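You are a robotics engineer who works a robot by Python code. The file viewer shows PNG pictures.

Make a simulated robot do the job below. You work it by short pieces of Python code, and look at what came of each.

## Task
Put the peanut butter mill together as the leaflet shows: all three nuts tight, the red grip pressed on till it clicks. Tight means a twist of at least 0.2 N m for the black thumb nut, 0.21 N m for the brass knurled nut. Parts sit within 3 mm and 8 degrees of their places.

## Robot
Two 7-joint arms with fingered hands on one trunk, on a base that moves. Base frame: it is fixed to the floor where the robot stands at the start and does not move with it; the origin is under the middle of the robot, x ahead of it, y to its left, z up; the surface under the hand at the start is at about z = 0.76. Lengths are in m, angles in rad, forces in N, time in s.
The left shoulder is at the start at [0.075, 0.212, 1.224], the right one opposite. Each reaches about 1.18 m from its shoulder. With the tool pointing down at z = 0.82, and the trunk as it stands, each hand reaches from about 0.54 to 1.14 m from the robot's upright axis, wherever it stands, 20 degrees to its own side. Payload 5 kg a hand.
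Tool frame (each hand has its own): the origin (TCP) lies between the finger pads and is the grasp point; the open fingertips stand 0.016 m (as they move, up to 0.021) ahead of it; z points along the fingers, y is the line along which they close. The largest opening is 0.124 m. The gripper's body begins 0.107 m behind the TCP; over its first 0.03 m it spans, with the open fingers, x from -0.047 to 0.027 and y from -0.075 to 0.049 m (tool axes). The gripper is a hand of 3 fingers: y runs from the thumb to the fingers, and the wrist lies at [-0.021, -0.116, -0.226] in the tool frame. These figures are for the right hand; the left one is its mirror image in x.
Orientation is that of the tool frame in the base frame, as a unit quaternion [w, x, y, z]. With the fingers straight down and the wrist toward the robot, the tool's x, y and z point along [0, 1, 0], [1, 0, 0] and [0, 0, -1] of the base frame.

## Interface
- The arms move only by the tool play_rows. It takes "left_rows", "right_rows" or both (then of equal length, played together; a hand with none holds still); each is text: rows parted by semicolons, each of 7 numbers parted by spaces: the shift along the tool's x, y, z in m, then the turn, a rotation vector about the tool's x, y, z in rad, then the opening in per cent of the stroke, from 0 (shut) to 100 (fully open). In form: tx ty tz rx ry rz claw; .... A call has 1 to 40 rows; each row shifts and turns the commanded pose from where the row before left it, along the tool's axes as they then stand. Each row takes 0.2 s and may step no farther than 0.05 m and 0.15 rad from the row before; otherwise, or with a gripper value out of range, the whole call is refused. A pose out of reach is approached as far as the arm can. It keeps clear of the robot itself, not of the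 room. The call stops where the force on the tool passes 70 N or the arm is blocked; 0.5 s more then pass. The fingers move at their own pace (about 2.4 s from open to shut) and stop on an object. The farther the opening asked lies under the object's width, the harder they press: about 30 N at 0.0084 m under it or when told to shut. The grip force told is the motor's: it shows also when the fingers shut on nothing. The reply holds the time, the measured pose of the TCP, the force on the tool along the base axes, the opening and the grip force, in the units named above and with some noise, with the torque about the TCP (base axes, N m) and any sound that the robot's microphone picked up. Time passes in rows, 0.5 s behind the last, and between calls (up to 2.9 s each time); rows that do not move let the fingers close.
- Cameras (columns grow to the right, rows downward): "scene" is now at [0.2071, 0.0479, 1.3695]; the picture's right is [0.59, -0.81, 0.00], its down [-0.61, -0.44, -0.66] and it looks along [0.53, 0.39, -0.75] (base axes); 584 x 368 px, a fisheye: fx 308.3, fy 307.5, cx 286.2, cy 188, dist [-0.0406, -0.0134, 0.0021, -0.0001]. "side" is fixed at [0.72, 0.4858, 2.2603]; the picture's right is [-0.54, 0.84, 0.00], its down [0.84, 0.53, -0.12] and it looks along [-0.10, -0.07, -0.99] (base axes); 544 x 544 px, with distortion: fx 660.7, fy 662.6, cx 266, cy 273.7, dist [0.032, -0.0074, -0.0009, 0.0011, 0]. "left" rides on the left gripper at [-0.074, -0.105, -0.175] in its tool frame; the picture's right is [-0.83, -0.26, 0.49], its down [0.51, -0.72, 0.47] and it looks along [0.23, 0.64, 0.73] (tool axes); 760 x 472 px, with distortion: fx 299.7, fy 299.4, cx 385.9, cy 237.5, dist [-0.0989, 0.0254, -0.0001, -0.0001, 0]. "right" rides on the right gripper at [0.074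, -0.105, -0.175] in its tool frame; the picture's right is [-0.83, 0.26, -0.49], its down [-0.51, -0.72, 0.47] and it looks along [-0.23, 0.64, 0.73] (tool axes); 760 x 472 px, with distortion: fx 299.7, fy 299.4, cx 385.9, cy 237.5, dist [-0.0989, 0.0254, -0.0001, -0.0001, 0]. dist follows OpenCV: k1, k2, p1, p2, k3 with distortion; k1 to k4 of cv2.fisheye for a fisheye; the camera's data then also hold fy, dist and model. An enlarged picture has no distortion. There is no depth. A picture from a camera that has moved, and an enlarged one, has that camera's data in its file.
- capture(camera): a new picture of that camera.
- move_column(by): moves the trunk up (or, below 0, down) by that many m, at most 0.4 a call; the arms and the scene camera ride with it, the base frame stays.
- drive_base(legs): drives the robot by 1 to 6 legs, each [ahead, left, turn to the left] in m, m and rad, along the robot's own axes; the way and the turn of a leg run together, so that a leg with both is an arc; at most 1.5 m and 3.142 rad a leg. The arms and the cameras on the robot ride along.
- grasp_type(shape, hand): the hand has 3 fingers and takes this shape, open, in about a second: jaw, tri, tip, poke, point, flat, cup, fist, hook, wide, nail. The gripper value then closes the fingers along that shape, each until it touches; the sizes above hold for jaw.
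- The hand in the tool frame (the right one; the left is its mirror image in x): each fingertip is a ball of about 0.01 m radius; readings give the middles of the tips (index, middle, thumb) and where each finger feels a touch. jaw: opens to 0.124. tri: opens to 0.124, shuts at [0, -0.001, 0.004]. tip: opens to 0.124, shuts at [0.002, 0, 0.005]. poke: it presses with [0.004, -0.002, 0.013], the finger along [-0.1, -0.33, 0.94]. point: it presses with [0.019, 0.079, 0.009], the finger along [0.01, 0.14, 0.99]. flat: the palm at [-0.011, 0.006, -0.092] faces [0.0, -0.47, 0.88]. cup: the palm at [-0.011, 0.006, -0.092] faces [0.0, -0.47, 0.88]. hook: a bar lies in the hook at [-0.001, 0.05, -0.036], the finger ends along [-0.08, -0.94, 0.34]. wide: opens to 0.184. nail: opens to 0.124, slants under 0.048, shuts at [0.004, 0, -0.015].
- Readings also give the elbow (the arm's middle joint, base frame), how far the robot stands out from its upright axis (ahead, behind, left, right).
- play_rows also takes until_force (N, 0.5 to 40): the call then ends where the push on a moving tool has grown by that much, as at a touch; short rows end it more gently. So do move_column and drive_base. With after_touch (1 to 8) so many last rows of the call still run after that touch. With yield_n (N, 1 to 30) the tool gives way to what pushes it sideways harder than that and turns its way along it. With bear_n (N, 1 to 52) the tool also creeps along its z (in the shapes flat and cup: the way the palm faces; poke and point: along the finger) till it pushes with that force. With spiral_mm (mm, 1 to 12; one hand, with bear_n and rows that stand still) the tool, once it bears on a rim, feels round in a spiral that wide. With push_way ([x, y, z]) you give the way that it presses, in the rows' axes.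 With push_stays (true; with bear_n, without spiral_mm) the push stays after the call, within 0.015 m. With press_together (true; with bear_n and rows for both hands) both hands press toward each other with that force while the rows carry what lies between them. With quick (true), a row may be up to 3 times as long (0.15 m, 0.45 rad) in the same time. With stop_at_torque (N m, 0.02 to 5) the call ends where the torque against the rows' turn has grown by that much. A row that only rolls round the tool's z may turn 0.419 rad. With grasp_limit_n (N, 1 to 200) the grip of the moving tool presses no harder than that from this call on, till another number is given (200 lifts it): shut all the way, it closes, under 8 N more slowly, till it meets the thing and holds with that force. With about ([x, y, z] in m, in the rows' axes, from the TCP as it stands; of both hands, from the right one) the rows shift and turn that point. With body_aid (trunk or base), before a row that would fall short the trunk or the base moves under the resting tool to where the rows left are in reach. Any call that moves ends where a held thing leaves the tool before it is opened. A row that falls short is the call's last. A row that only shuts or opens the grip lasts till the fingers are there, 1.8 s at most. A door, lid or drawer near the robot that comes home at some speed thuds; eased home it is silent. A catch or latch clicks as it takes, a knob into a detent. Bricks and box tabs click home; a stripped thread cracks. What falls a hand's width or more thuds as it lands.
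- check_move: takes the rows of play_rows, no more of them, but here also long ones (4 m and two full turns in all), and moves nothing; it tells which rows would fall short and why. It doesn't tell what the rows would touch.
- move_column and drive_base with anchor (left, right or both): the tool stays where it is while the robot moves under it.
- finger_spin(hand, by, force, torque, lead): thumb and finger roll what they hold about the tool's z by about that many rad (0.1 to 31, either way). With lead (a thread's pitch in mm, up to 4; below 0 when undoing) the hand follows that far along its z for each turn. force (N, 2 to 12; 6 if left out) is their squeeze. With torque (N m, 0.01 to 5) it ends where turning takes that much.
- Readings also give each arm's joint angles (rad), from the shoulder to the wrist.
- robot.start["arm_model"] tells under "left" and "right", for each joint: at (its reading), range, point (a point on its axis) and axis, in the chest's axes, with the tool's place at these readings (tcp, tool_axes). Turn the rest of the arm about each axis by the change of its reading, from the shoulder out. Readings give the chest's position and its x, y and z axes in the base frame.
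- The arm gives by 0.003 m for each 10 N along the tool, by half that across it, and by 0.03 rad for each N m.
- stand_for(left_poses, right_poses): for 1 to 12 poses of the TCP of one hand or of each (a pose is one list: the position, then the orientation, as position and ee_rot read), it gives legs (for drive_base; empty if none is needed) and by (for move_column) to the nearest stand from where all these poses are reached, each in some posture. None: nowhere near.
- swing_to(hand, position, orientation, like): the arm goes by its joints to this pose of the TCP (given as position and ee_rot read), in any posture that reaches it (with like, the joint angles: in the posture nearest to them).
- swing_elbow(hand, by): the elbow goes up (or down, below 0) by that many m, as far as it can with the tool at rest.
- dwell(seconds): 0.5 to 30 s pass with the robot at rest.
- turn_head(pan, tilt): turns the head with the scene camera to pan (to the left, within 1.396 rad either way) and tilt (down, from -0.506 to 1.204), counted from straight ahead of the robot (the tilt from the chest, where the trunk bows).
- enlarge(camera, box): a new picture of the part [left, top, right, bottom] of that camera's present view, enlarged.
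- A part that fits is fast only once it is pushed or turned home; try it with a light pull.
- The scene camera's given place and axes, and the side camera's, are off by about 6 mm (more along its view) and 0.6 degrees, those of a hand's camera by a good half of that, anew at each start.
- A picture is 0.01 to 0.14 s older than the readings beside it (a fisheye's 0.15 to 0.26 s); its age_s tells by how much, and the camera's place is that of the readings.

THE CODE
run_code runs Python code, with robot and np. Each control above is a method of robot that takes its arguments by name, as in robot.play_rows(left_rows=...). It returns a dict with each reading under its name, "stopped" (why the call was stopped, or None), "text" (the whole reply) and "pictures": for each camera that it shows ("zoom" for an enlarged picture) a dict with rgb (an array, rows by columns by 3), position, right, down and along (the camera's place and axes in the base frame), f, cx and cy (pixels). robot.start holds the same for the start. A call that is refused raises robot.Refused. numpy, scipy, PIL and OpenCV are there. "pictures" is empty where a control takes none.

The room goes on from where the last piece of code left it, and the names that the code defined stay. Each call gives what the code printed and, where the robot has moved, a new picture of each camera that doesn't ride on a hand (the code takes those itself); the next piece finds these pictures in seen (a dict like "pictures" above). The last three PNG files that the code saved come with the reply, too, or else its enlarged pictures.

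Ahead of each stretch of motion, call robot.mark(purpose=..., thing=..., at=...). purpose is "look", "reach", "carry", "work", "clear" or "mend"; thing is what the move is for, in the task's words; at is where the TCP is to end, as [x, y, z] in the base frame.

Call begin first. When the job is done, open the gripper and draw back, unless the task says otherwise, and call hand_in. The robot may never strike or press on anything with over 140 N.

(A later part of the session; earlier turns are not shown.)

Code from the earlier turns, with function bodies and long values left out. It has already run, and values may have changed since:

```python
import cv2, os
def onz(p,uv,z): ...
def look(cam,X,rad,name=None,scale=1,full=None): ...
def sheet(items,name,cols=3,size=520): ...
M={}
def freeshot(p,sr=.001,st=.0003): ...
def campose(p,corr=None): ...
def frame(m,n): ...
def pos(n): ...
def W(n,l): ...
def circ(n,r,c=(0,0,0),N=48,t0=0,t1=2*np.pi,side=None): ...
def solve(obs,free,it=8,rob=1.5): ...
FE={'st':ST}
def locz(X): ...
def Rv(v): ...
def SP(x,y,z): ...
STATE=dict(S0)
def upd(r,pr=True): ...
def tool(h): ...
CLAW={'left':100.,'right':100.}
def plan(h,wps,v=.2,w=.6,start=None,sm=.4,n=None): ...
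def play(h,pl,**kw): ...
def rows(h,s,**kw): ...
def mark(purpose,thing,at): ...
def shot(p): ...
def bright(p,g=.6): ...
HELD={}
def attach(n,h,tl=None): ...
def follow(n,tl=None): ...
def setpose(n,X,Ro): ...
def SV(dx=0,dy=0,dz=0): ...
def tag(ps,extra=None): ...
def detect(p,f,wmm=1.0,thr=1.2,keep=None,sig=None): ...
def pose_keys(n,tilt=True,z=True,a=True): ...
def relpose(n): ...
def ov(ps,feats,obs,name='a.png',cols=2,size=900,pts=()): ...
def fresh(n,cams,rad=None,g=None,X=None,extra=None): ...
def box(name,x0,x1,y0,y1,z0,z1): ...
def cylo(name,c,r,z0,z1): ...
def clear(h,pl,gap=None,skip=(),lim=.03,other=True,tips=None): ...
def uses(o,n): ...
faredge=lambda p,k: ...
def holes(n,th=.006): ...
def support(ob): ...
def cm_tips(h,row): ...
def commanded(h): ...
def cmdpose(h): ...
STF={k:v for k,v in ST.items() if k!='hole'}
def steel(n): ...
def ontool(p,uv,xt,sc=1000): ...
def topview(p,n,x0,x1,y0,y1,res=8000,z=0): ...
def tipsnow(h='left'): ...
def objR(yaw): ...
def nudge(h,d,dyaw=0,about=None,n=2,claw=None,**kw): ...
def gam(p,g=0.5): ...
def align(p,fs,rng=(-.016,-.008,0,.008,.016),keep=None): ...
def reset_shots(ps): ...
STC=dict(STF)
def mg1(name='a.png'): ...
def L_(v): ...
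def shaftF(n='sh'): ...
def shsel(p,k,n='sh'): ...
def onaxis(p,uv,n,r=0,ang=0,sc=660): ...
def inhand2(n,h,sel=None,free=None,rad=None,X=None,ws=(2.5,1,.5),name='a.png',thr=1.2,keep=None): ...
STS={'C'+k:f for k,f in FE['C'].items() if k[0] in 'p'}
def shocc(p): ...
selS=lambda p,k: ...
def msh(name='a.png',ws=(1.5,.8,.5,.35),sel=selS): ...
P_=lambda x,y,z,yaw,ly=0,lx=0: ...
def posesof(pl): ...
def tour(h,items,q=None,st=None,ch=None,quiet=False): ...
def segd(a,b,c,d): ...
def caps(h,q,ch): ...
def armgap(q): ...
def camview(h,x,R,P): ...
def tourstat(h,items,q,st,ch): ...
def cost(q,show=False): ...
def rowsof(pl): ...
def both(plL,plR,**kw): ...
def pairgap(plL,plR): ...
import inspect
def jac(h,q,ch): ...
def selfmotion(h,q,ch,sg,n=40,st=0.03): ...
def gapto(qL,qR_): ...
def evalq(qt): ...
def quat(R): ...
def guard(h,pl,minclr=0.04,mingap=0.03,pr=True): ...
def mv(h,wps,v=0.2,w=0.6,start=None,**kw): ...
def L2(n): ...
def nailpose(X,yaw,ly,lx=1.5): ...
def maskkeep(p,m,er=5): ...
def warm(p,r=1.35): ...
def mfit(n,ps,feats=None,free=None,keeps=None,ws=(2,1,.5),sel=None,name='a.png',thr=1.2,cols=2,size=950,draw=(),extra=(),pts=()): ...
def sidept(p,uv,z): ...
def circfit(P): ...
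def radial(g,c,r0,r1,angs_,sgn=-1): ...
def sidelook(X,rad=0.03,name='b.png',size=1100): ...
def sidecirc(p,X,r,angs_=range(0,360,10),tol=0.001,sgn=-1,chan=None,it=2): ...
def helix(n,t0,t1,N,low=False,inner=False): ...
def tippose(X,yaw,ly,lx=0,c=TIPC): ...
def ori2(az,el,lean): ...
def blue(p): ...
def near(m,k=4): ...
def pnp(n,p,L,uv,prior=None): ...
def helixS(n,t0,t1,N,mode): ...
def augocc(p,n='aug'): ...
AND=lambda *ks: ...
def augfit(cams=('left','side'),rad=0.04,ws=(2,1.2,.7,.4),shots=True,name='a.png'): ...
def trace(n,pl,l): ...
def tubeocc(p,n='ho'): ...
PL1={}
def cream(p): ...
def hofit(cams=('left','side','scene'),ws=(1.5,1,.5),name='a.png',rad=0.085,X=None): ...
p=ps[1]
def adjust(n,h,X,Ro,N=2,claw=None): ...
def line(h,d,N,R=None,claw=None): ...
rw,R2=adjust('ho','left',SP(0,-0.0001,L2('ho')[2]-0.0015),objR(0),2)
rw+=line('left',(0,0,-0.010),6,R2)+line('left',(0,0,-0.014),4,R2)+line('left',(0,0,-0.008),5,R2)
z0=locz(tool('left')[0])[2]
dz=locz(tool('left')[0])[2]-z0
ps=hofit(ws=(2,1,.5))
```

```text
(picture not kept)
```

```python
setpose('ho',SP(0,0.0006,0.8905),objR(0))
print({k:round(float(v),4) for k,v in M.items() if k.startswith(('washA.','washB.','nutA.','nutB.','bnut.','bush.','hop.'))})
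print([(n,list(FE[n].keys())) for n in ('washA','washB','nutA','nutB','bnut','bush','hop')])
cylo('tube',(0,0),0.027,0.885,0.9485); box('stack',-0.029,0.029,-0.078,0.078,0.867,0.8905)
box('crank',-0.034,-0.007,-0.408,-0.285,0.765,0.784); cylo('pin',(-0.021,-0.3975),0.004,0.78,0.805); cylo('red',(-0.127,-0.377),0.014,0.765,0.818)
x,R=tool('left')
wps=[(x-R[:,2]*0.04,R),(SP(-0.004,0.018,1.03),ori2(0,0,22)),(SP(-0.02,-0.02,1.06),ori2(-10,0,15))]
pl=plan('left',wps,v=0.13,w=0.5,start=cmdpose('left'))
guard('left',pl); clear('left',pl,gap=0.074)
w=L2('washB')
o=tour('left',[('top',wps[-1]),('via',(SP(-0.05,-0.2,0.97),ori2(-50,0,5))),('pre',(SP(w[0],w[1],0.79),ori2(-85,1.5,0))),('grasp',(SP(w[0],w[1],0.7615),ori2(-85,1.5,0))),('via',(SP(-0.04,-0.2,0.9),ori2(-60,1.5,0))),('studR',(SP(0,-0.066,0.886),ori2(-40,1.5,0))),('up',(SP(0,-0.07,0.95),ori2(-40,1.5,0))),('washA',(SP(0.148,-0.35,0.7615),ori2(-40,1.5,0))),('via',(SP(-0.0,-0.06,1.05),ori2(-20,1.5,0))),('studL',(SP(0,0.066,0.886),ori2(0,1.5,0)))])
```

```text
{'nutA.x': 0.752, 'nutA.y': 0.2802, 'nutA.z': 0.7798, 'nutA.ro': 0.0135, 'nutA.ri': 0.0033, 'nutB.x': 0.8769, 'nutB.y': 0.0766, 'nutB.z': 0.7799, 'nutB.ro': 0.0135, 'nutB.ri': 0.0033, 'bnut.x': 0.791, 'bnut.y': 0.0163, 'bnut.z': 0.7805, 'bnut.ro': 0.0134, 'bnut.ri': 0.004, 'washA.x': 0.8704, 'washA.y': 0.1487, 'washA.z': 0.7679, 'washA.ro': 0.0104, 'washA.ri': 0.0042, 'washB.x': 0.6788, 'washB.y': 0.0726, 'washB.z': 0.7681, 'washB.ro': 0.0104, 'washB.ri': 0.0042, 'bush.x': 0.8351, 'bush.y': 0.0681, 'bush.z': 0.7778, 'bush.ro': 0.015, 'bush.ri': 0.0073, 'hop.x': 0.6585, 'hop.y': 0.2195, 'hop.z': 0.81, 'hop.ro': 0.0449, 'hop.ri': 0.0419}
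[('washA', ['ro', 'ri']), ('washB', ['ro', 'ri']), ('nutA', ['ro', 'ri']), ('nutB', ['ro', 'ri']), ('bnut', ['ro', 'ri']), ('bush', ['ro', 'ri']), ('hop', ['ro', 'ri'])]
guard: rows 9 clr [0.128 0.536 0.21 ] armgap 0.438 margin 0.49(j6) err 0.0000 q [ 1.27  0.91 -0.36  1.89  1.01 -1.52  0.7 ]
clear: shaft 20.4 mm (row 7), stack 28.0 mm (row 1), burr 28.4 mm (row 1), aug 14.3 mm (row 2), tube 7.3 mm (row 2)
top        q [ 1.27  0.91 -0.36  1.89  1.01 -1.52  0.7 ] mg 0.49(j6) err 0.0000 elb [-0.39  0.33  1.03] wr [-0.12  0.08  1.27] clr [0.13 0.54 0.21]
via        q [ 1.36  0.67 -0.62  1.78  1.07 -1.43  0.14] mg 0.49(j6) err 0.0000 elb [-0.34  0.23  0.99] wr [-0.09 -0.08  1.19] clr [0.13 0.37 0.21]
pre        q [ 1.33  0.41 -0.81  1.41  1.19 -1.22 -0.6 ] mg 0.59(j6) err 0.0000 elb [-0.33  0.11  0.94] wr [-0.05 -0.22  1.01] clr [0.23 0.24 0.11]
grasp      q [ 1.31  0.4  -0.82  1.37  1.19 -1.19 -0.63] mg 0.80(j6) err 0.0000 elb [-0.34  0.1   0.93] wr [-0.05 -0.22  0.98] clr [0.35 0.24 0.1 ]
via        q [ 1.29  0.67 -0.66  1.73  1.08 -1.29 -0.11] mg 0.72(j6) err 0.0000 elb [-0.36  0.23  0.97] wr [-0.08 -0.08  1.12] clr [0.22 0.24 0.1 ]
studR      q [ 1.17  0.84 -0.55  1.75  0.99 -1.23  0.09] mg 0.72(j6) err 0.0000 elb [-0.4   0.31  0.98] wr [-0.08  0.03  1.11] clr [0.16 0.38 0.18]
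up         q [ 1.26  0.84 -0.54  1.77  1.02 -1.33  0.12] mg 0.68(j6) err 0.0000 elb [-0.38  0.3   1.01] wr [-0.08  0.02  1.17] clr [0.16 0.48 0.19]
washA      q [ 1.5   0.19 -0.77  0.82  0.76 -0.94 -0.06] mg 0.59(j2) err 0.0000 elb [-0.3  -0.01  0.99] wr [ 0.07 -0.26  0.98] clr [0.16 0.2  0.13]
via        q [ 1.39  0.8  -0.5   1.85  0.85 -1.59  0.48] mg 0.42(j6) err 0.0000 elb [-0.35  0.28  1.03] wr [-0.11  0.    1.27] clr [0.17 0.21 0.13]
studL      q [ 1.02  0.96 -0.43  1.86  0.64 -1.38  0.75] mg 0.42(j6) err 0.0000 elb [-0.45  0.36  0.99] wr [-0.12  0.09  1.11] clr [0.14 0.46 0.21]
at 309 s; pictures: scene, side
```

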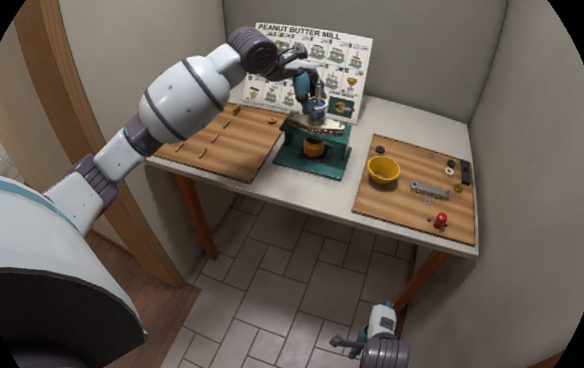

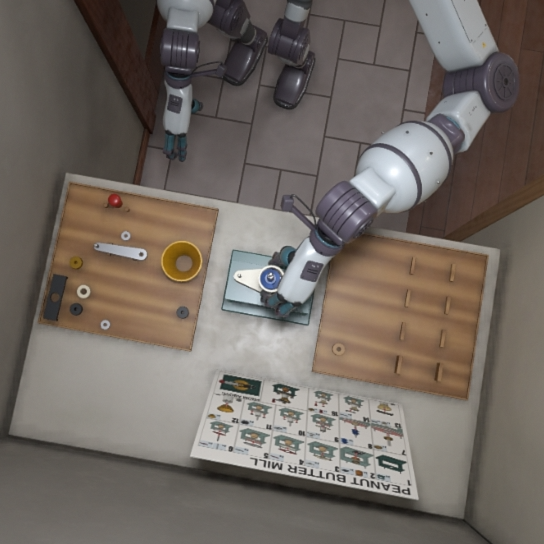

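```python
mark('clear','housing',wps[-1][0])
r=rows('left','0 0 0 0 0 0 60'); CLAW['left']=60
HELD.pop('ho',None)
pl=plan('left',wps,v=0.13,w=0.5,start=cmdpose('left')); guard('left',pl)
r=play('left',pl)
r=robot.grasp_type(shape='nail',hand='left'); upd(r,False); CLAW['left']=100
NAILC=np.array([-0.003,0.0005,-0.0042])
Rg=ori2(-85,1.5,0); w=pos('washB').copy(); w[2]=0.7658; Xg=w-Rg@NAILC; print(locz(Xg))
mark('reach','washer',Xg)
wps=[(SP(-0.05,-0.2,0.985),ori2(-50,0,5),{'claw':19}),(Xg+[0,0.0,0.075],Rg),(Xg+[0,0,0.022],Rg,{'v':0.05})]
pl=plan('left',wps,v=0.16,w=0.7,start=cmdpose('left')); guard('left',pl); clear('left',pl)
print([round(r_[2]) for r_ in pl[1]])
```

```text
left t 310.2 at [-0.0009  0.0035  0.9302] ang [ 1.19 24.43  0.11] F [-0.1  0.4  0.1] T [ 0.01 -0.01  0.02] gap 0.0722 grip 0.0
   tips [[-0.008, 0.0466, 0.0039], [0.0162, 0.0469, 0.0051], [0.0009, -0.0487, 0.0038]] q [0.958, 0.899, -0.26, 1.859, 0.89, -1.237, 0.85] elb [-0.46  0.35  0.97] clr [0.146 0.571 0.207]
   ! left_mean force: [0.35, -0.58, -0.35]
   ! right_mean force: [-0.05, 0.08, 0.25]
   ! left joints allow a turn about the tool's z of: [3.491, -2.269]
   ! stops so far: 1
guard: rows 9 clr [0.128 0.536 0.209] armgap 0.438 margin 0.49(j6) err 0.0000 q [ 1.27  0.91 -0.36  1.89  1.01 -1.52  0.7 ]
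left t 312.5 at [-0.0205 -0.0214  1.0592] ang [-9.87 14.99 -0.06] F [0.7 0.4 0.6] T [-0.01  0.01  0.  ] gap 0.0726 grip 0.0
   tips [[-0.008, 0.0466, 0.0039], [0.0162, 0.0469, 0.0051], [0.0009, -0.0487, 0.0038]] q [1.267, 0.904, -0.358, 1.888, 1.007, -1.522, 0.702] elb [-0.39  0.33  1.03] clr [0.133 0.535 0.274]
   ! left joints allow a turn about the tool's z of: [3.491, -2.443]
   ! stops so far: 1
[-0.0549 -0.345   0.7616]
guard: rows 20 clr [0.135 0.236 0.109] armgap 0.269 margin 0.49(j6) err 0.0000 q [ 1.33  0.4  -0.8   1.39  1.19 -1.21 -0.61]
clear: table 3.2 mm (row 20), crank 7.5 mm (row 20), pin 19.5 mm (row 20)
[100, 19, 19, 19, 19, 19, 19, 19, 19, 19, 19, 19, 19, 19, 19, 19, 19, 19, 19, 19]
at 313 s; pictures: scene, side
```

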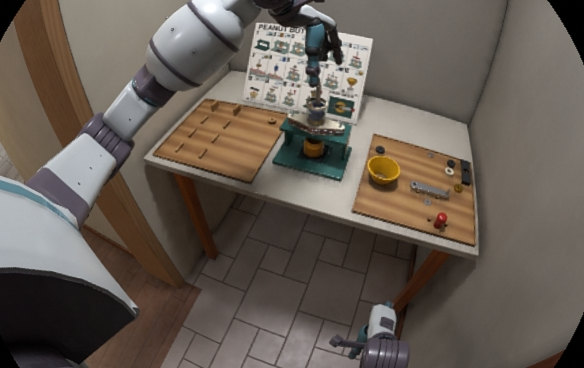

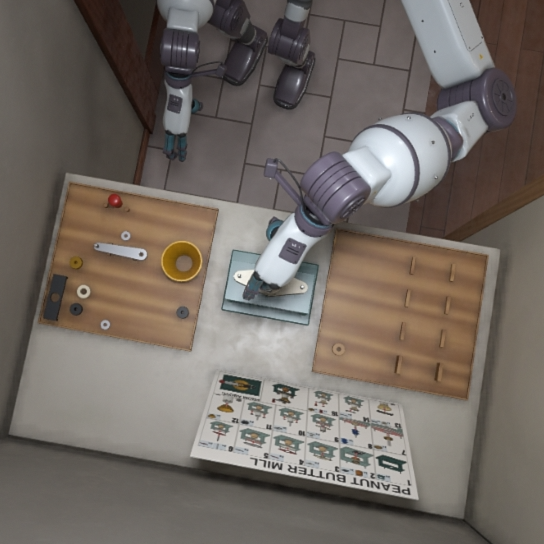

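```python
r=play('left',pl)
ps=fresh('washB',('left','side'),rad=0.035)
ob=mfit('washB',ps[:1],free=lambda k:k in('washB.x','washB.y'),ws=(1.5,1,.5),name=None)
x,R=tool('left'); print('nail mid',locz(x+R@NAILC))
ov(ps,list(FE['washB'].values()),ob,'a.png',2,950)
```

```text
left t 317.8 at [-0.0575 -0.3435  0.7846] ang [-85.14  -0.13   1.53] F [-0.4  0.1 -0.4] T [ 0.01 -0.   -0.01] gap 0.0238 grip 0.1
   tips [[-0.0051, 0.0223, -0.0144], [0.0132, -0.0046, -0.0569], [-0.0033, -0.0228, -0.0165]] q [1.323, 0.405, -0.799, 1.4, 1.19, -1.218, -0.607] elb [-0.34  0.11  0.94] clr [0.346 0.237 0.11 ]
   ! left joints allow a turn about the tool's z of: [2.443, -2.793]
   ! stops so far: 1
res 2.97 n 14
washB at [-0.0581 -0.3449  0.7681] yaw -23.04 top leans (x,y) deg [0. 0.]
nail mid [-0.0604 -0.3441  0.7888]
at 318 s; pictures: scene, side, a.png
```

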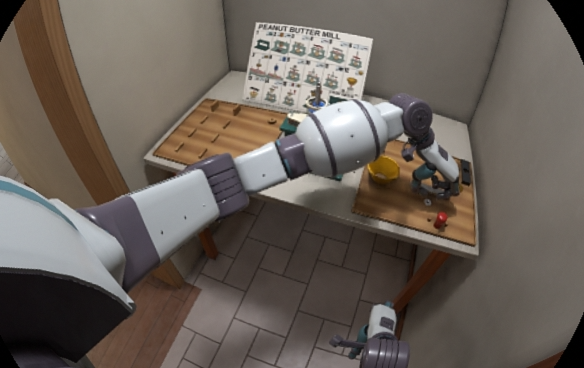

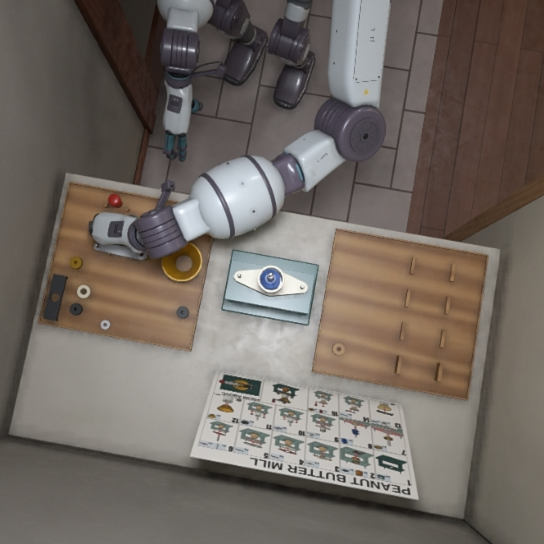

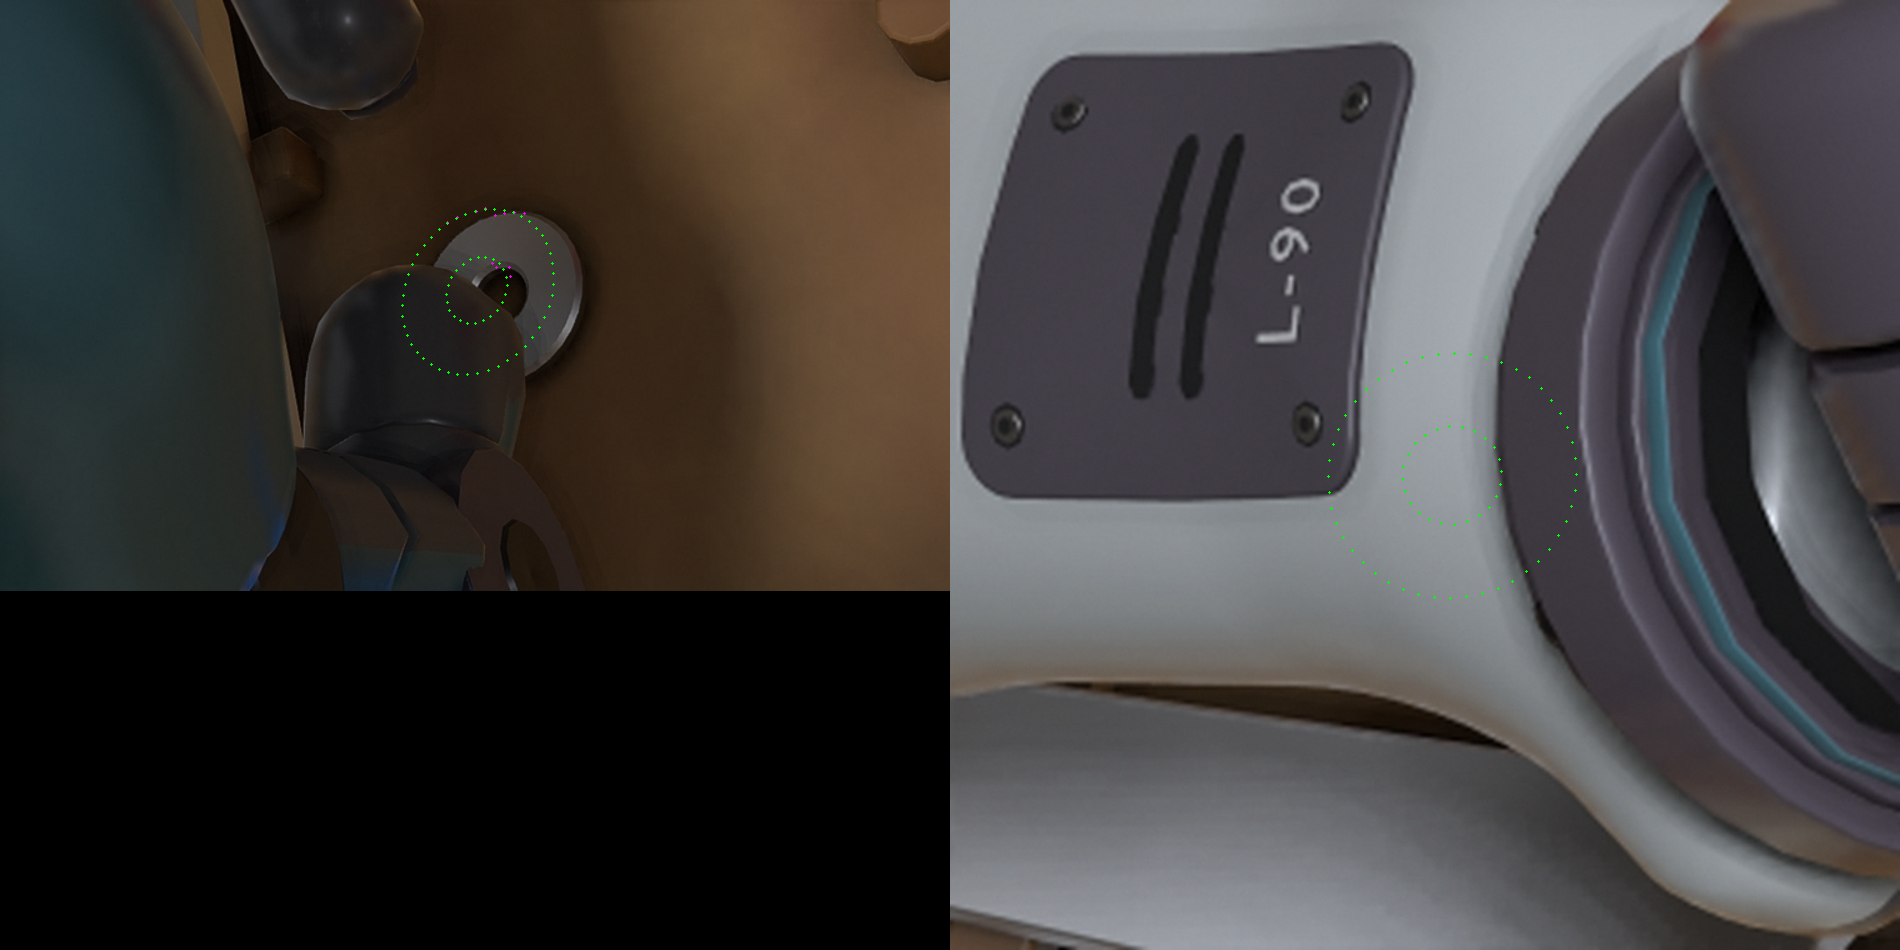

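```python
def seed(n,p,uv,size=950):
    s=p['rgb'].shape[1]/size; X=onz(p,np.array(uv,float)*s,M[n+'.z']); M[n+'.x'],M[n+'.y']=float(X[0]),float(X[1])
def grid(n,ps,keeps=None,rng=np.arange(-0.004,0.0041,0.002),sel=None,feats=None,free=None,zs=(0,)):
    """multi start in x,y(,z); keeps the best supported fit"""
    fd=feats or FE[n]; M0={k:M[k] for k in M if k.startswith(n+'.')}; best=None; free=free or (lambda k:k in(n+'.x',n+'.y'))
    for dx in rng:
        for dy in rng:
          for dz in zs:
            M.update(M0); M[n+'.x']+=dx; M[n+'.y']+=dy; M[n+'.z']+=dz
            for w in (1.2,.6,.35):
                ob=[detect(p,f,w,1.2,keeps[i] if keeps else None) for i,p in enumerate(ps) for k,f in fd.items() if sel is None or sel(p,k)]
                try: e=solve(ob,free,it=3)
                except Exception: e=9
            s_=support(ob)
            if best is None or s_>best[0]: best=(s_,{k:M[k] for k in M0},ob,e)
    M.update(best[1]); print('support %.0f res %.2f'%(best[0],best[3])); relpose(n); return best[2]
p=ps[0]; p['rgb']=np.array(bright(p,0.7))
ob=grid('washB',[p])
x,R=tool('left'); print('nail mid',locz(x+R@NAILC),'washer in tool',R.T@(pos('washB')-x))
p2=tag([look('scene',pos('washB')+[0,0,0.015],0.04)])[0]
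ov([p,p2],list(FE['washB'].values()),ob,'a.png',2,950)
```

```text
support 34 res 0.42
washB at [-0.0606 -0.3433  0.7681] yaw -23.04 top leans (x,y) deg [0. 0.]
nail mid [-0.0604 -0.3441  0.7888] washer in tool [-0.0031 -0.0008  0.0165]
at 318 s; pictures: a.png
```

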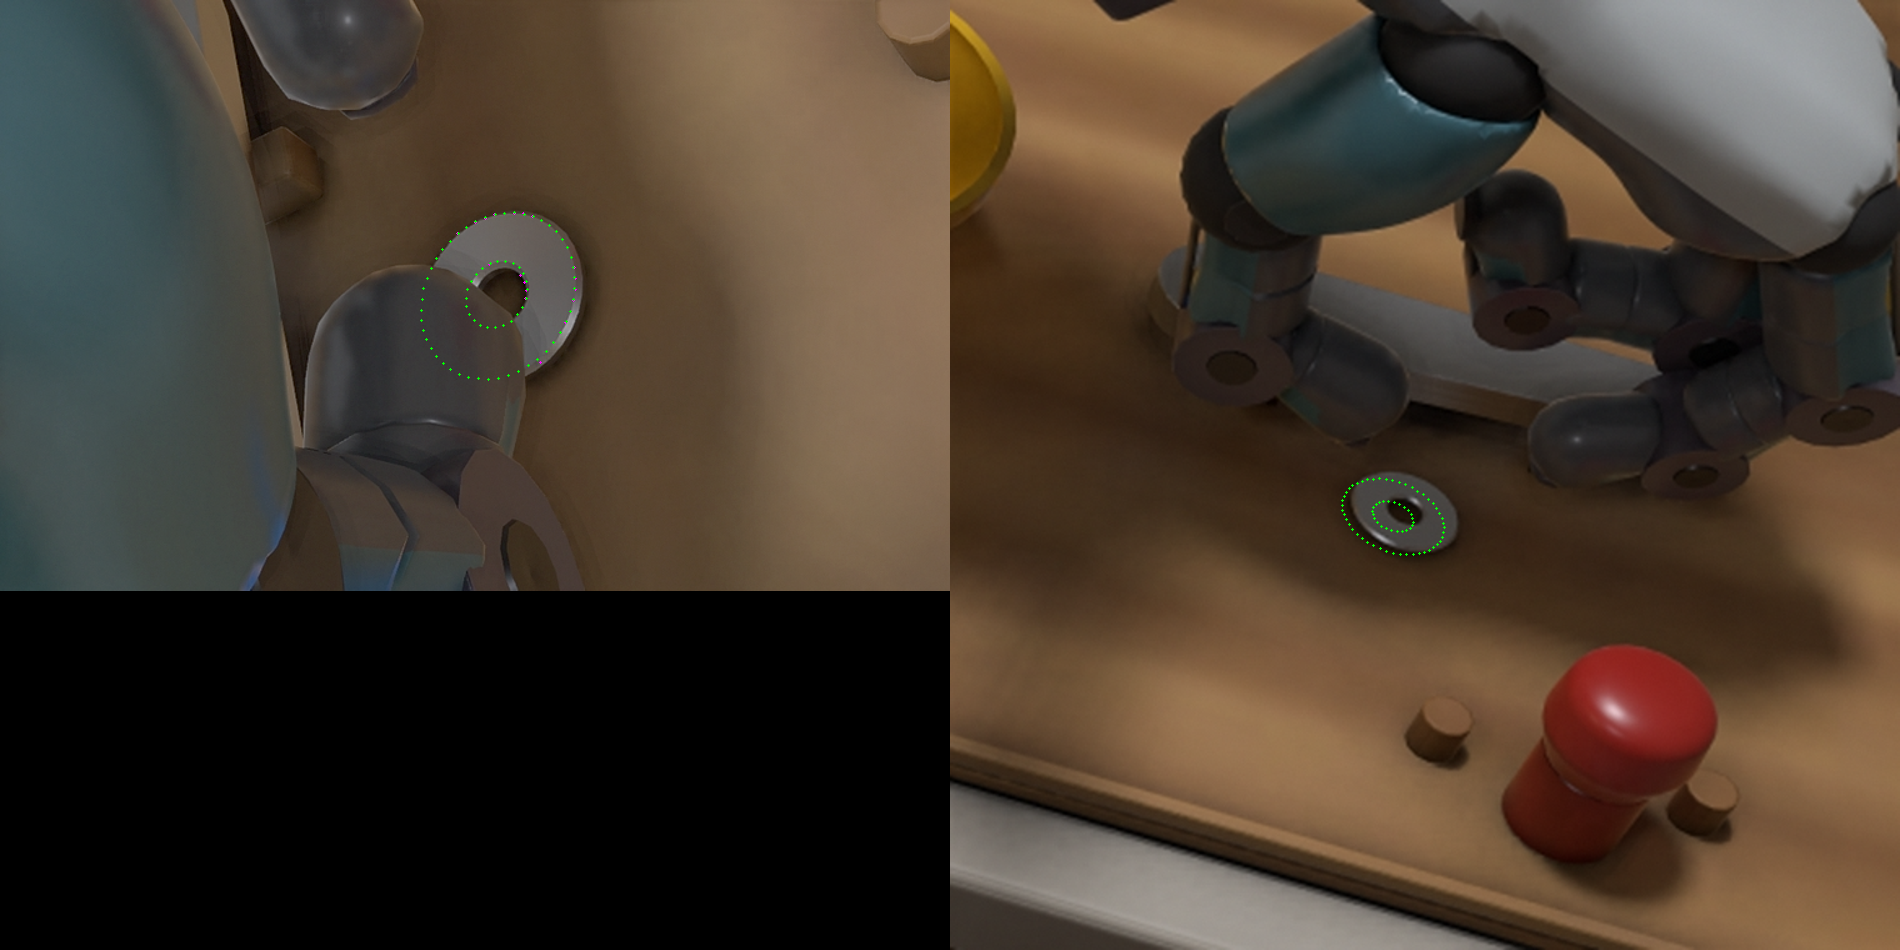

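```python
rw=line('left',(-0.0000,0.0005,-0.016),4)+line('left',(0,0,-0.011),7)
r=rows('left',';'.join(rw),until_force=3)
x,R=tool('left')
ps=fresh('washB',('left',),rad=0.03,g=0.7)
ob=grid('washB',ps,rng=(-0.002,0,0.002))
print('washer in tool',R.T@(pos('washB')-x))
p2=tag([look('scene',pos('washB')+[0,0,0.01],0.03)])[0]; p2['rgb']=np.array(bright(p2,0.6))
ov([ps[0],p2],list(FE['washB'].values()),ob,'a.png',2,950)
```

```text
left t 320.5 at [-0.0541 -0.3451  0.7601] ang [-85.06  -0.16   1.51] F [-0.3  0.   0.5] T [-0.01  0.01  0.01] gap 0.0241 grip 0.1
   tips [[-0.0051, 0.0223, -0.0144], [0.0132, -0.0046, -0.0569], [-0.0033, -0.0228, -0.0165]] q [1.304, 0.394, -0.803, 1.368, 1.183, -1.192, -0.639] elb [-0.34  0.1   0.93] clr [0.35  0.236 0.095]
   ! left_touch: [[-0.0096, 0.0166, -0.0039], -, -]
   ! left joints allow a turn about the tool's z of: [2.269, -2.967]
   ! stops so far: 1
   ! stopped in row 11 (left hand): the force on the tool changed by as much as was asked; the commanded pose now lies on the row's line, as far along as the tool got
support 31 res 0.63
washB at [-0.0584 -0.3446  0.7681] yaw -23.04 top leans (x,y) deg [0. 0.]
washer in tool [-0.0043 -0.0006 -0.008 ]
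at 321 s; pictures: scene, side, a.png
```

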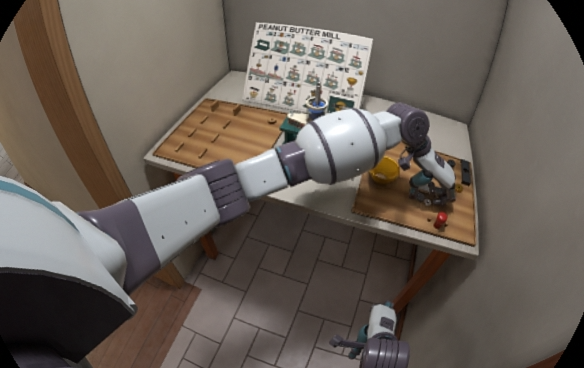

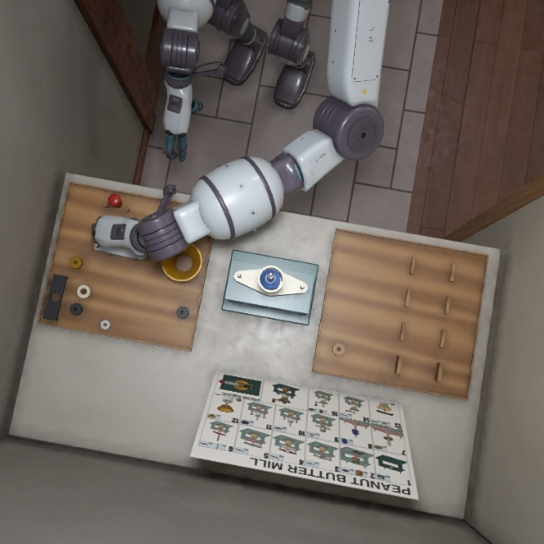

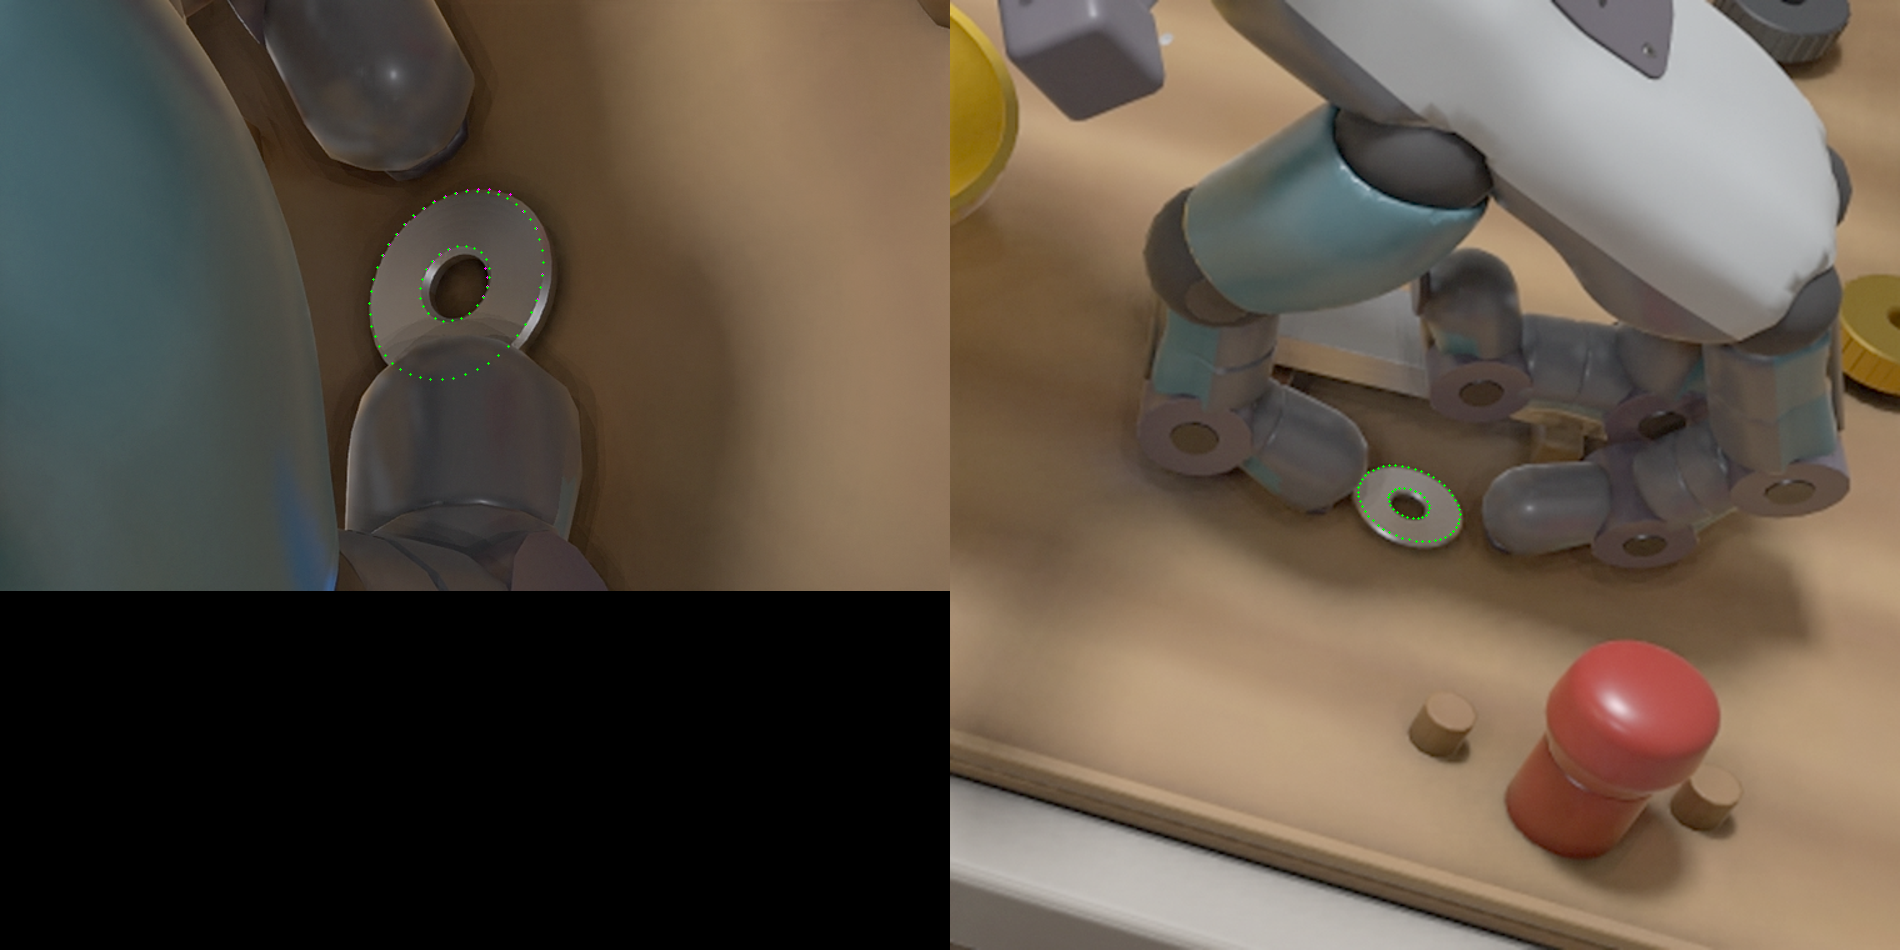

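```python
r=rows('left',';'.join(['0 0 0 0 0 0 19']*3+['0 0 0 0 0 0 0']*3),bear_n=3.5,grasp_limit_n=5); CLAW['left']=0
x,R=tool('left')
ps=fresh('washB',('left',),rad=0.03,g=0.7)
p2=tag([look('scene',pos('washB')+[0,0,0.01],0.03)])[0]; p2['rgb']=np.array(bright(p2,0.6))
ov([ps[0],p2],list(FE['washB'].values()),[],'a.png',2,950)
```

```text
left t 322.3 at [-0.0542 -0.3449  0.76  ] ang [-85.04  -0.1    1.59] F [-0.3 -0.9  1.9] T [-0.02  0.04 -0.02] gap 0.0166 grip 5.2
   tips [[-0.0052, 0.0169, -0.0152], [0.0134, -0.0034, -0.0594], [-0.0029, -0.0188, -0.0169]] q [1.304, 0.393, -0.803, 1.367, 1.183, -1.189, -0.639] elb [-0.34  0.1   0.93] clr [0.35  0.236 0.095]
   ! left_mean force: [0.44, -0.48, 3.03]
   ! left_touch: [[-0.0052, 0.0103, -0.0075], -, [-0.0029, -0.0129, -0.0073]]
   ! right_mean force: [-0.07, -0.08, -0.04]
   ! left joints allow a turn about the tool's z of: [2.269, -2.967]
   ! stops so far: 1
at 322 s; pictures: scene, side, a.png
```

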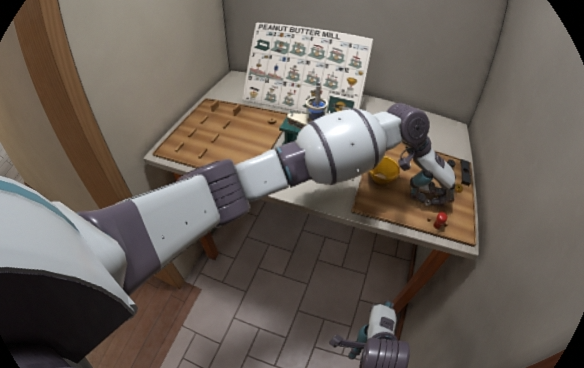

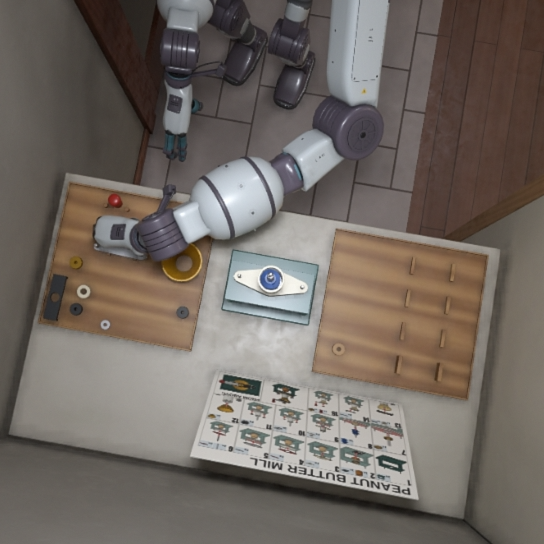

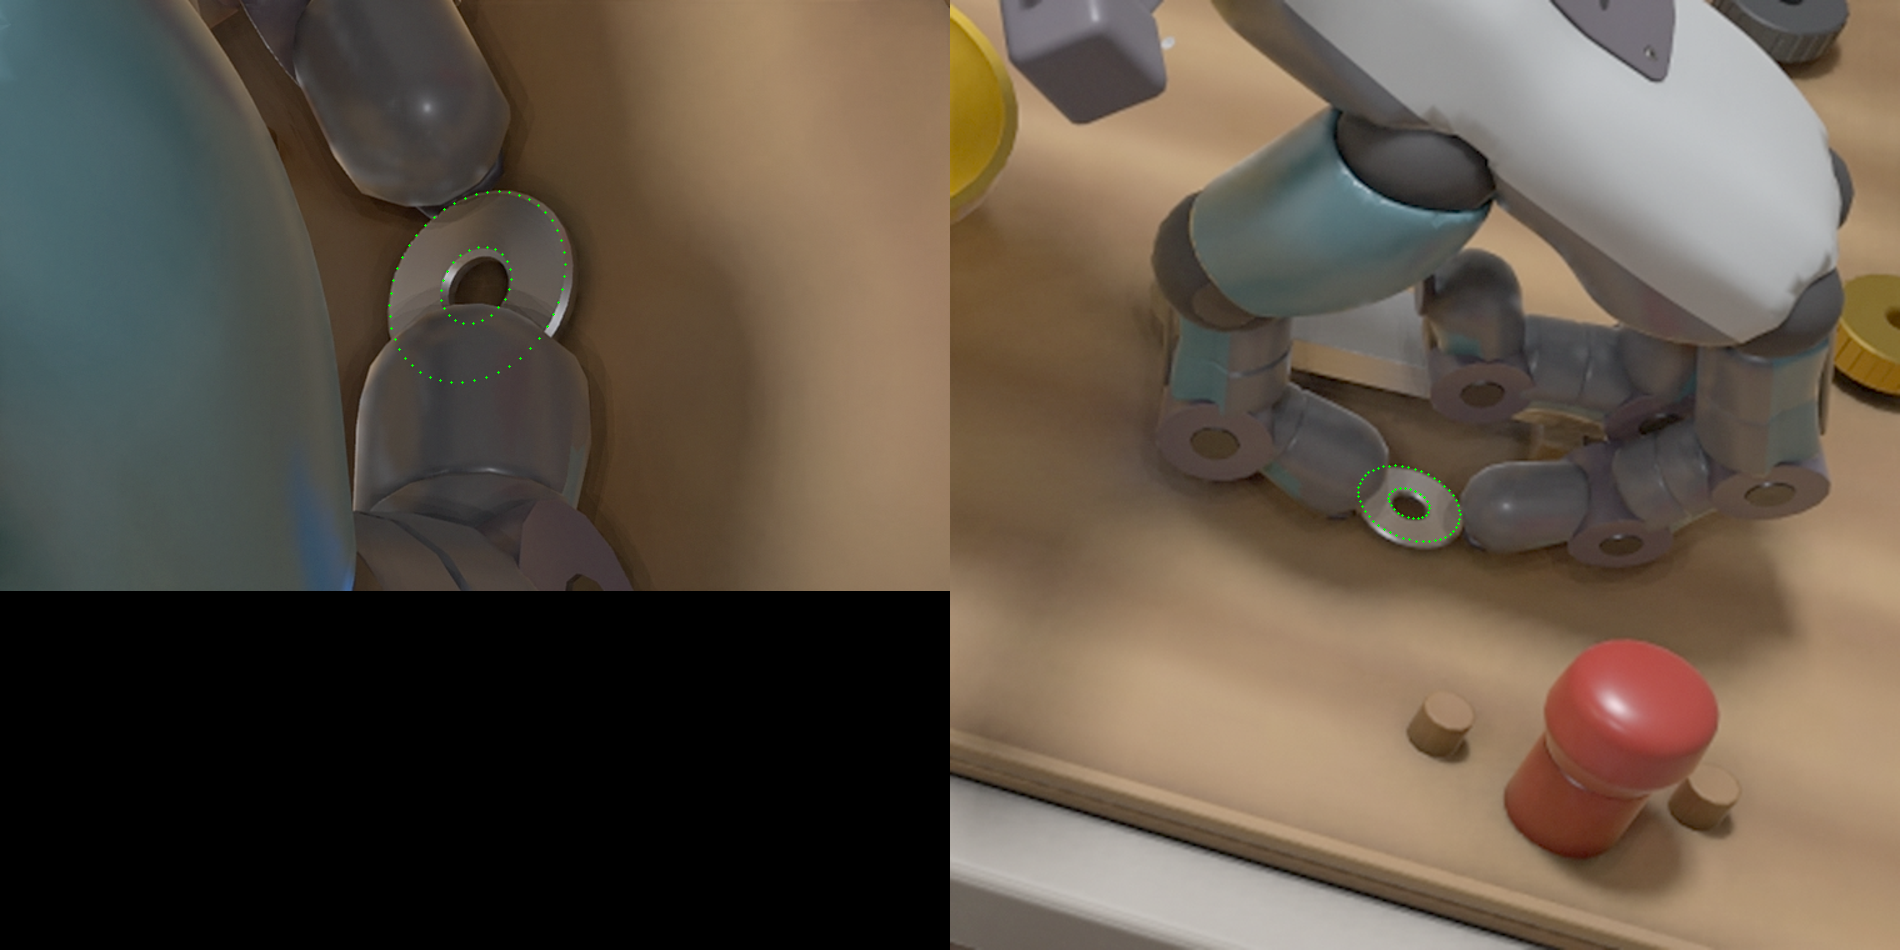

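```python
M['washB.rx']=M['washB.ry']=0.
attach('washB','left')
mark('carry','washer',SP(0,-0.066,0.886))
r=rows('left',';'.join(line('left',(0,0,0.004),2)+line('left',(0,0,0.008),1)))
follow('washB')
ps=fresh('washB',('left',),rad=0.03,g=0.7)
p2=tag([look('scene',pos('washB'),0.03)])[0]; p2['rgb']=np.array(bright(p2,0.6))
ov([ps[0],p2],list(FE['washB'].values()),[],'a.png',2,950)
```

```text
left t 323.4 at [-0.0551 -0.3422  0.7692] ang [-85.05  -0.06   1.5 ] F [ 0.   0.3 -0.1] T [ 0.01 -0.   -0.01] gap 0.0134 grip 2.9
   tips [[-0.0048, 0.0162, -0.0134], [0.0124, -0.0037, -0.0659], [-0.0028, -0.0196, -0.0162]] q [1.311, 0.398, -0.799, 1.381, 1.185, -1.204, -0.628] elb [-0.34  0.1   0.93] clr [0.348 0.237 0.101]
   ! left_touch: [[-0.0026, 0.0095, -0.0056], -, [-0.0023, -0.0111, -0.0054]]
   ! left joints allow a turn about the tool's z of: [2.443, -2.793]
   ! stops so far: 1
at 323 s; pictures: scene, side, a.png
```

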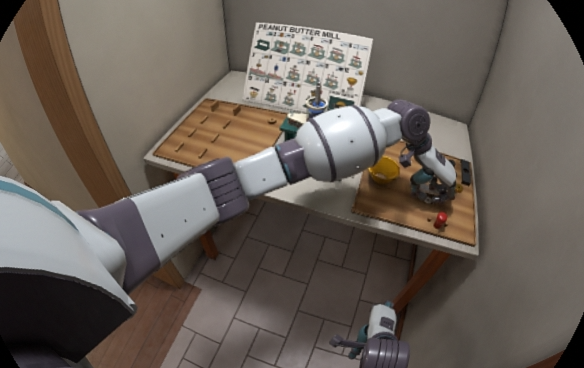

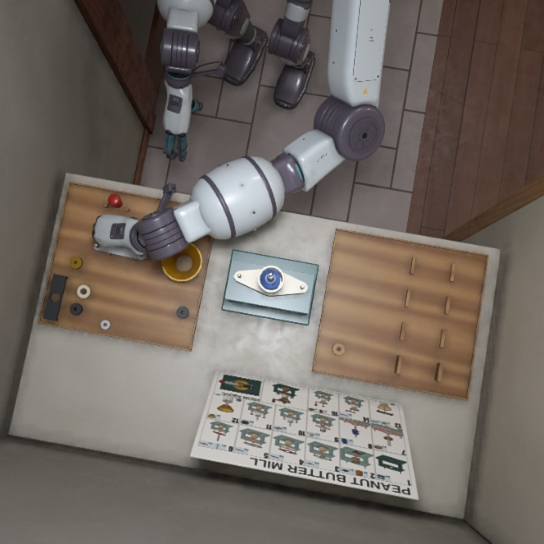

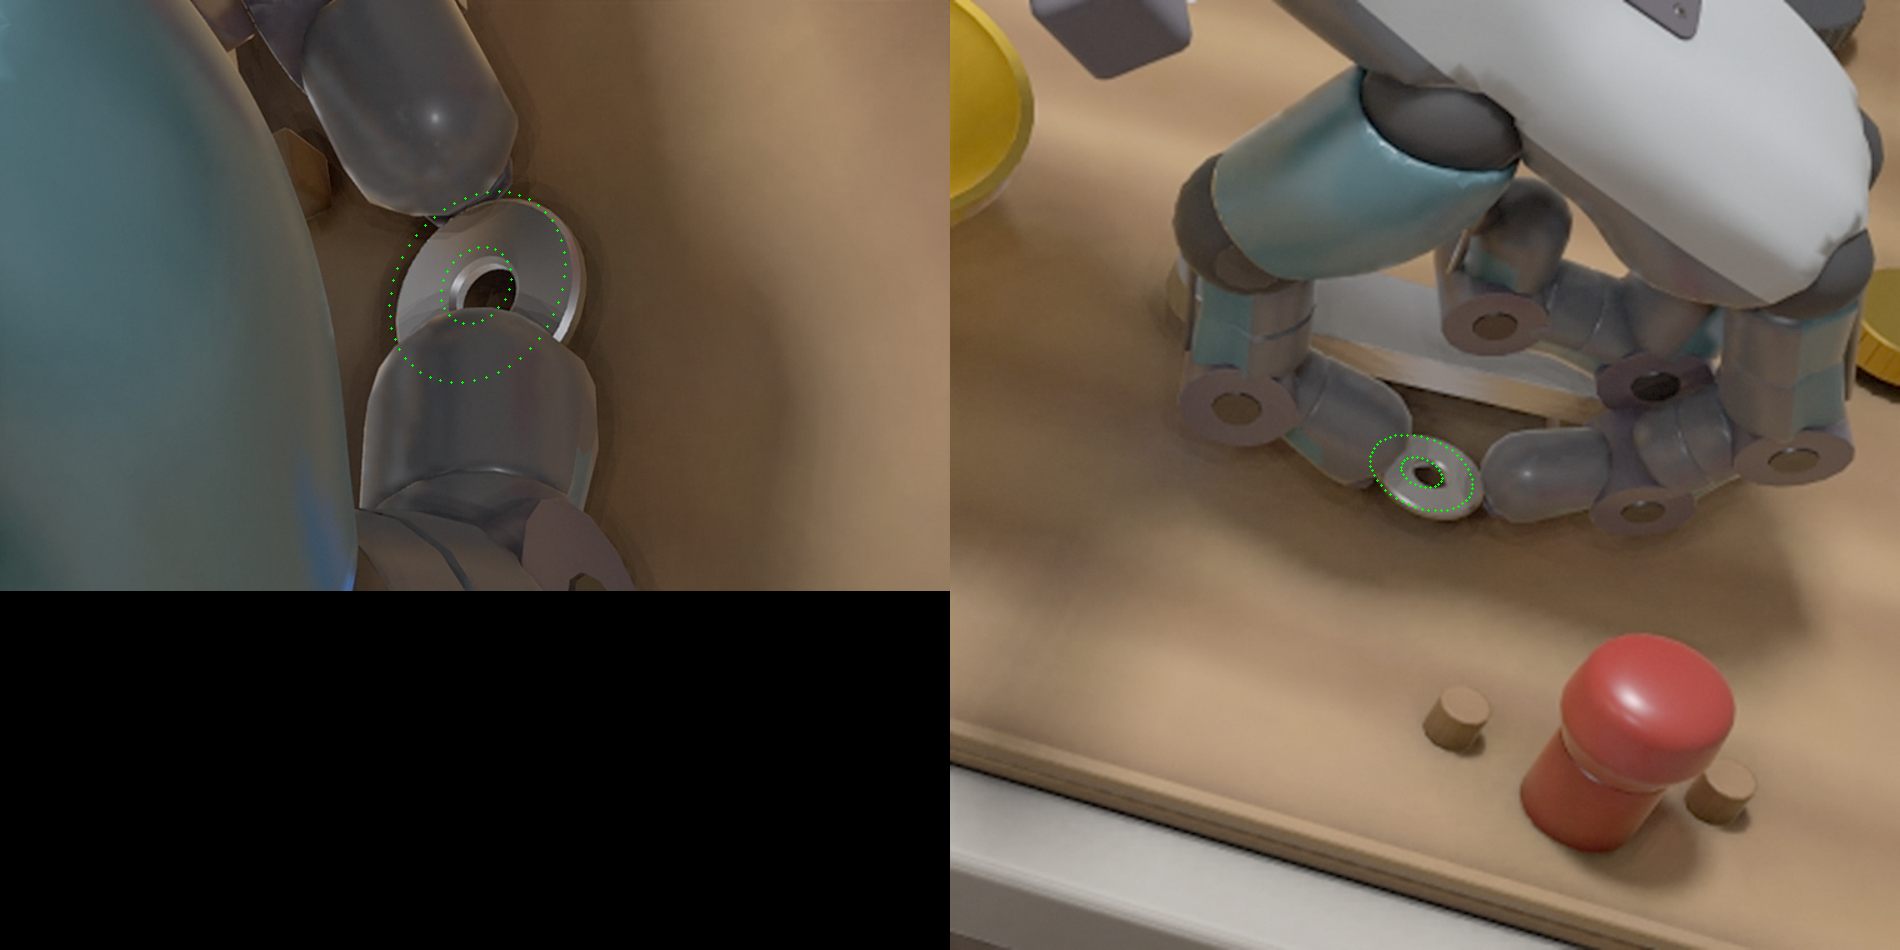

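```python
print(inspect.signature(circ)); 
ps=fresh('washB',('left','scene'),rad=0.016,g=0.7)
sheet(ps+[PL1['washA']],'b.png',2,950)
r=robot.dwell(seconds=0.5) if False else None
```

```text
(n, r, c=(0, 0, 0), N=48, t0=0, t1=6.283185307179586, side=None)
at 323 s; pictures: b.png
```

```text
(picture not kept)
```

```python
def circS(n,r,z,N,want):
    """circle with points only on the camera's near (+1) or far (-1) side; 0 all"""
    def f(m,C):
        R_,o_=frame(m,n); Cl=(C-o_)@R_; a0=np.arctan2(Cl[1],Cl[0]); rr=m[r] if isinstance(r,str) else r; zz=m[z] if isinstance(z,str) else z
        a=np.linspace(0,2*np.pi,N,endpoint=False) if want==0 else a0+(0 if want>0 else np.pi)+np.linspace(-1.25,1.25,N)
        X=np.c_[rr*np.cos(a),rr*np.sin(a),zz*np.ones(N)]; T=np.c_[-np.sin(a),np.cos(a),0*a]
        return o_+X@R_.T,T@R_.T
    return f
M.update({'w.ro':0.0104,'w.ri':0.0042,'w.R':0.011,'w.r':0.0036,'w.c':-0.0006,'w.b':-0.0018})
def washer(n): return {'ro':circS(n,'w.ro',0,48,0),'ri':circS(n,'w.ri',0,32,0),'oc':circS(n,'w.R','w.c',20,1),'ob':circS(n,'w.R','w.b',20,1),'ic':circS(n,'w.r','w.c',14,-1),'ib':circS(n,'w.r','w.b',14,-1)}
for n in('washA','washB'): FE[n]=washer(n); M.setdefault(n+'.rx',0.); M.setdefault(n+'.ry',0.)
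pw=[PL1['washA']]; old=(M['washA.x'],M['washA.y'])
ob=grid('washA',pw,rng=(-0.001,0,0.001),sel=lambda p,k:k in('ro','ri'))
ob=mfit('washA',pw,free=lambda k:k in('washA.x','washA.y','w.ro','w.ri','w.c','w.b'),ws=(.3,.2,.2),name='b.png',size=1300)
print({k:round(float(v),5) for k,v in M.items() if k.startswith('w.')})
def ballocc(p,h='left',r=0.0105):
    x,R=tool(h); C=campose(p)[1]; t=np.array(STATE[h+'_fingertips']); B=[x+R@t[2],x+R@(t[2]+[0,-0.008,-0.005]),x+R@t[0]]
    def k(uv,X):
        d=X-C; L=np.linalg.norm(d,axis=1); d=d/L[:,None]; ok=np.ones(len(X),bool)
        for b in B:
            s_=d@(b-C); ok&=~((np.linalg.norm(C+d*s_[:,None]-b,axis=1)<r)&(s_<L))
        return ok
    return k
p=ps[0]; M['washB.z']-=0.0012
ob=grid('washB',[p],keeps=[ballocc(p)],rng=(-0.001,0,0.001),free=pose_keys('washB',True,True,False))
ob=mfit('washB',[p],keeps=[ballocc(p)],free=pose_keys('washB',True,True,False),ws=(.3,.2,.2),size=1300)
x,R=tool('left'); print('washer in tool',R.T@(pos('washB')-x))
```

```text
support 75 res 0.46
washA at [ 0.1474 -0.35    0.7679] yaw -23.04 top leans (x,y) deg [0. 0.]
res 0.22 n 141
washA at [ 0.1474 -0.35    0.7679] yaw -23.04 top leans (x,y) deg [0. 0.]
{'w.ro': 0.01036, 'w.ri': 0.00417, 'w.R': 0.011, 'w.r': 0.0036, 'w.c': -0.00067, 'w.b': -0.00168}
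support 46 res 0.83
washB at [-0.0627 -0.3363  0.784 ] yaw -23.05 top leans (x,y) deg [ 3.09 -2.29]
res 0.63 n 51
washB at [-0.0601 -0.3404  0.7776] yaw -23.05 top leans (x,y) deg [ 1.01 -0.94]
washer in tool [-0.0048 -0.002  -0.0085]
at 323 s; pictures: b.png, a.png
```

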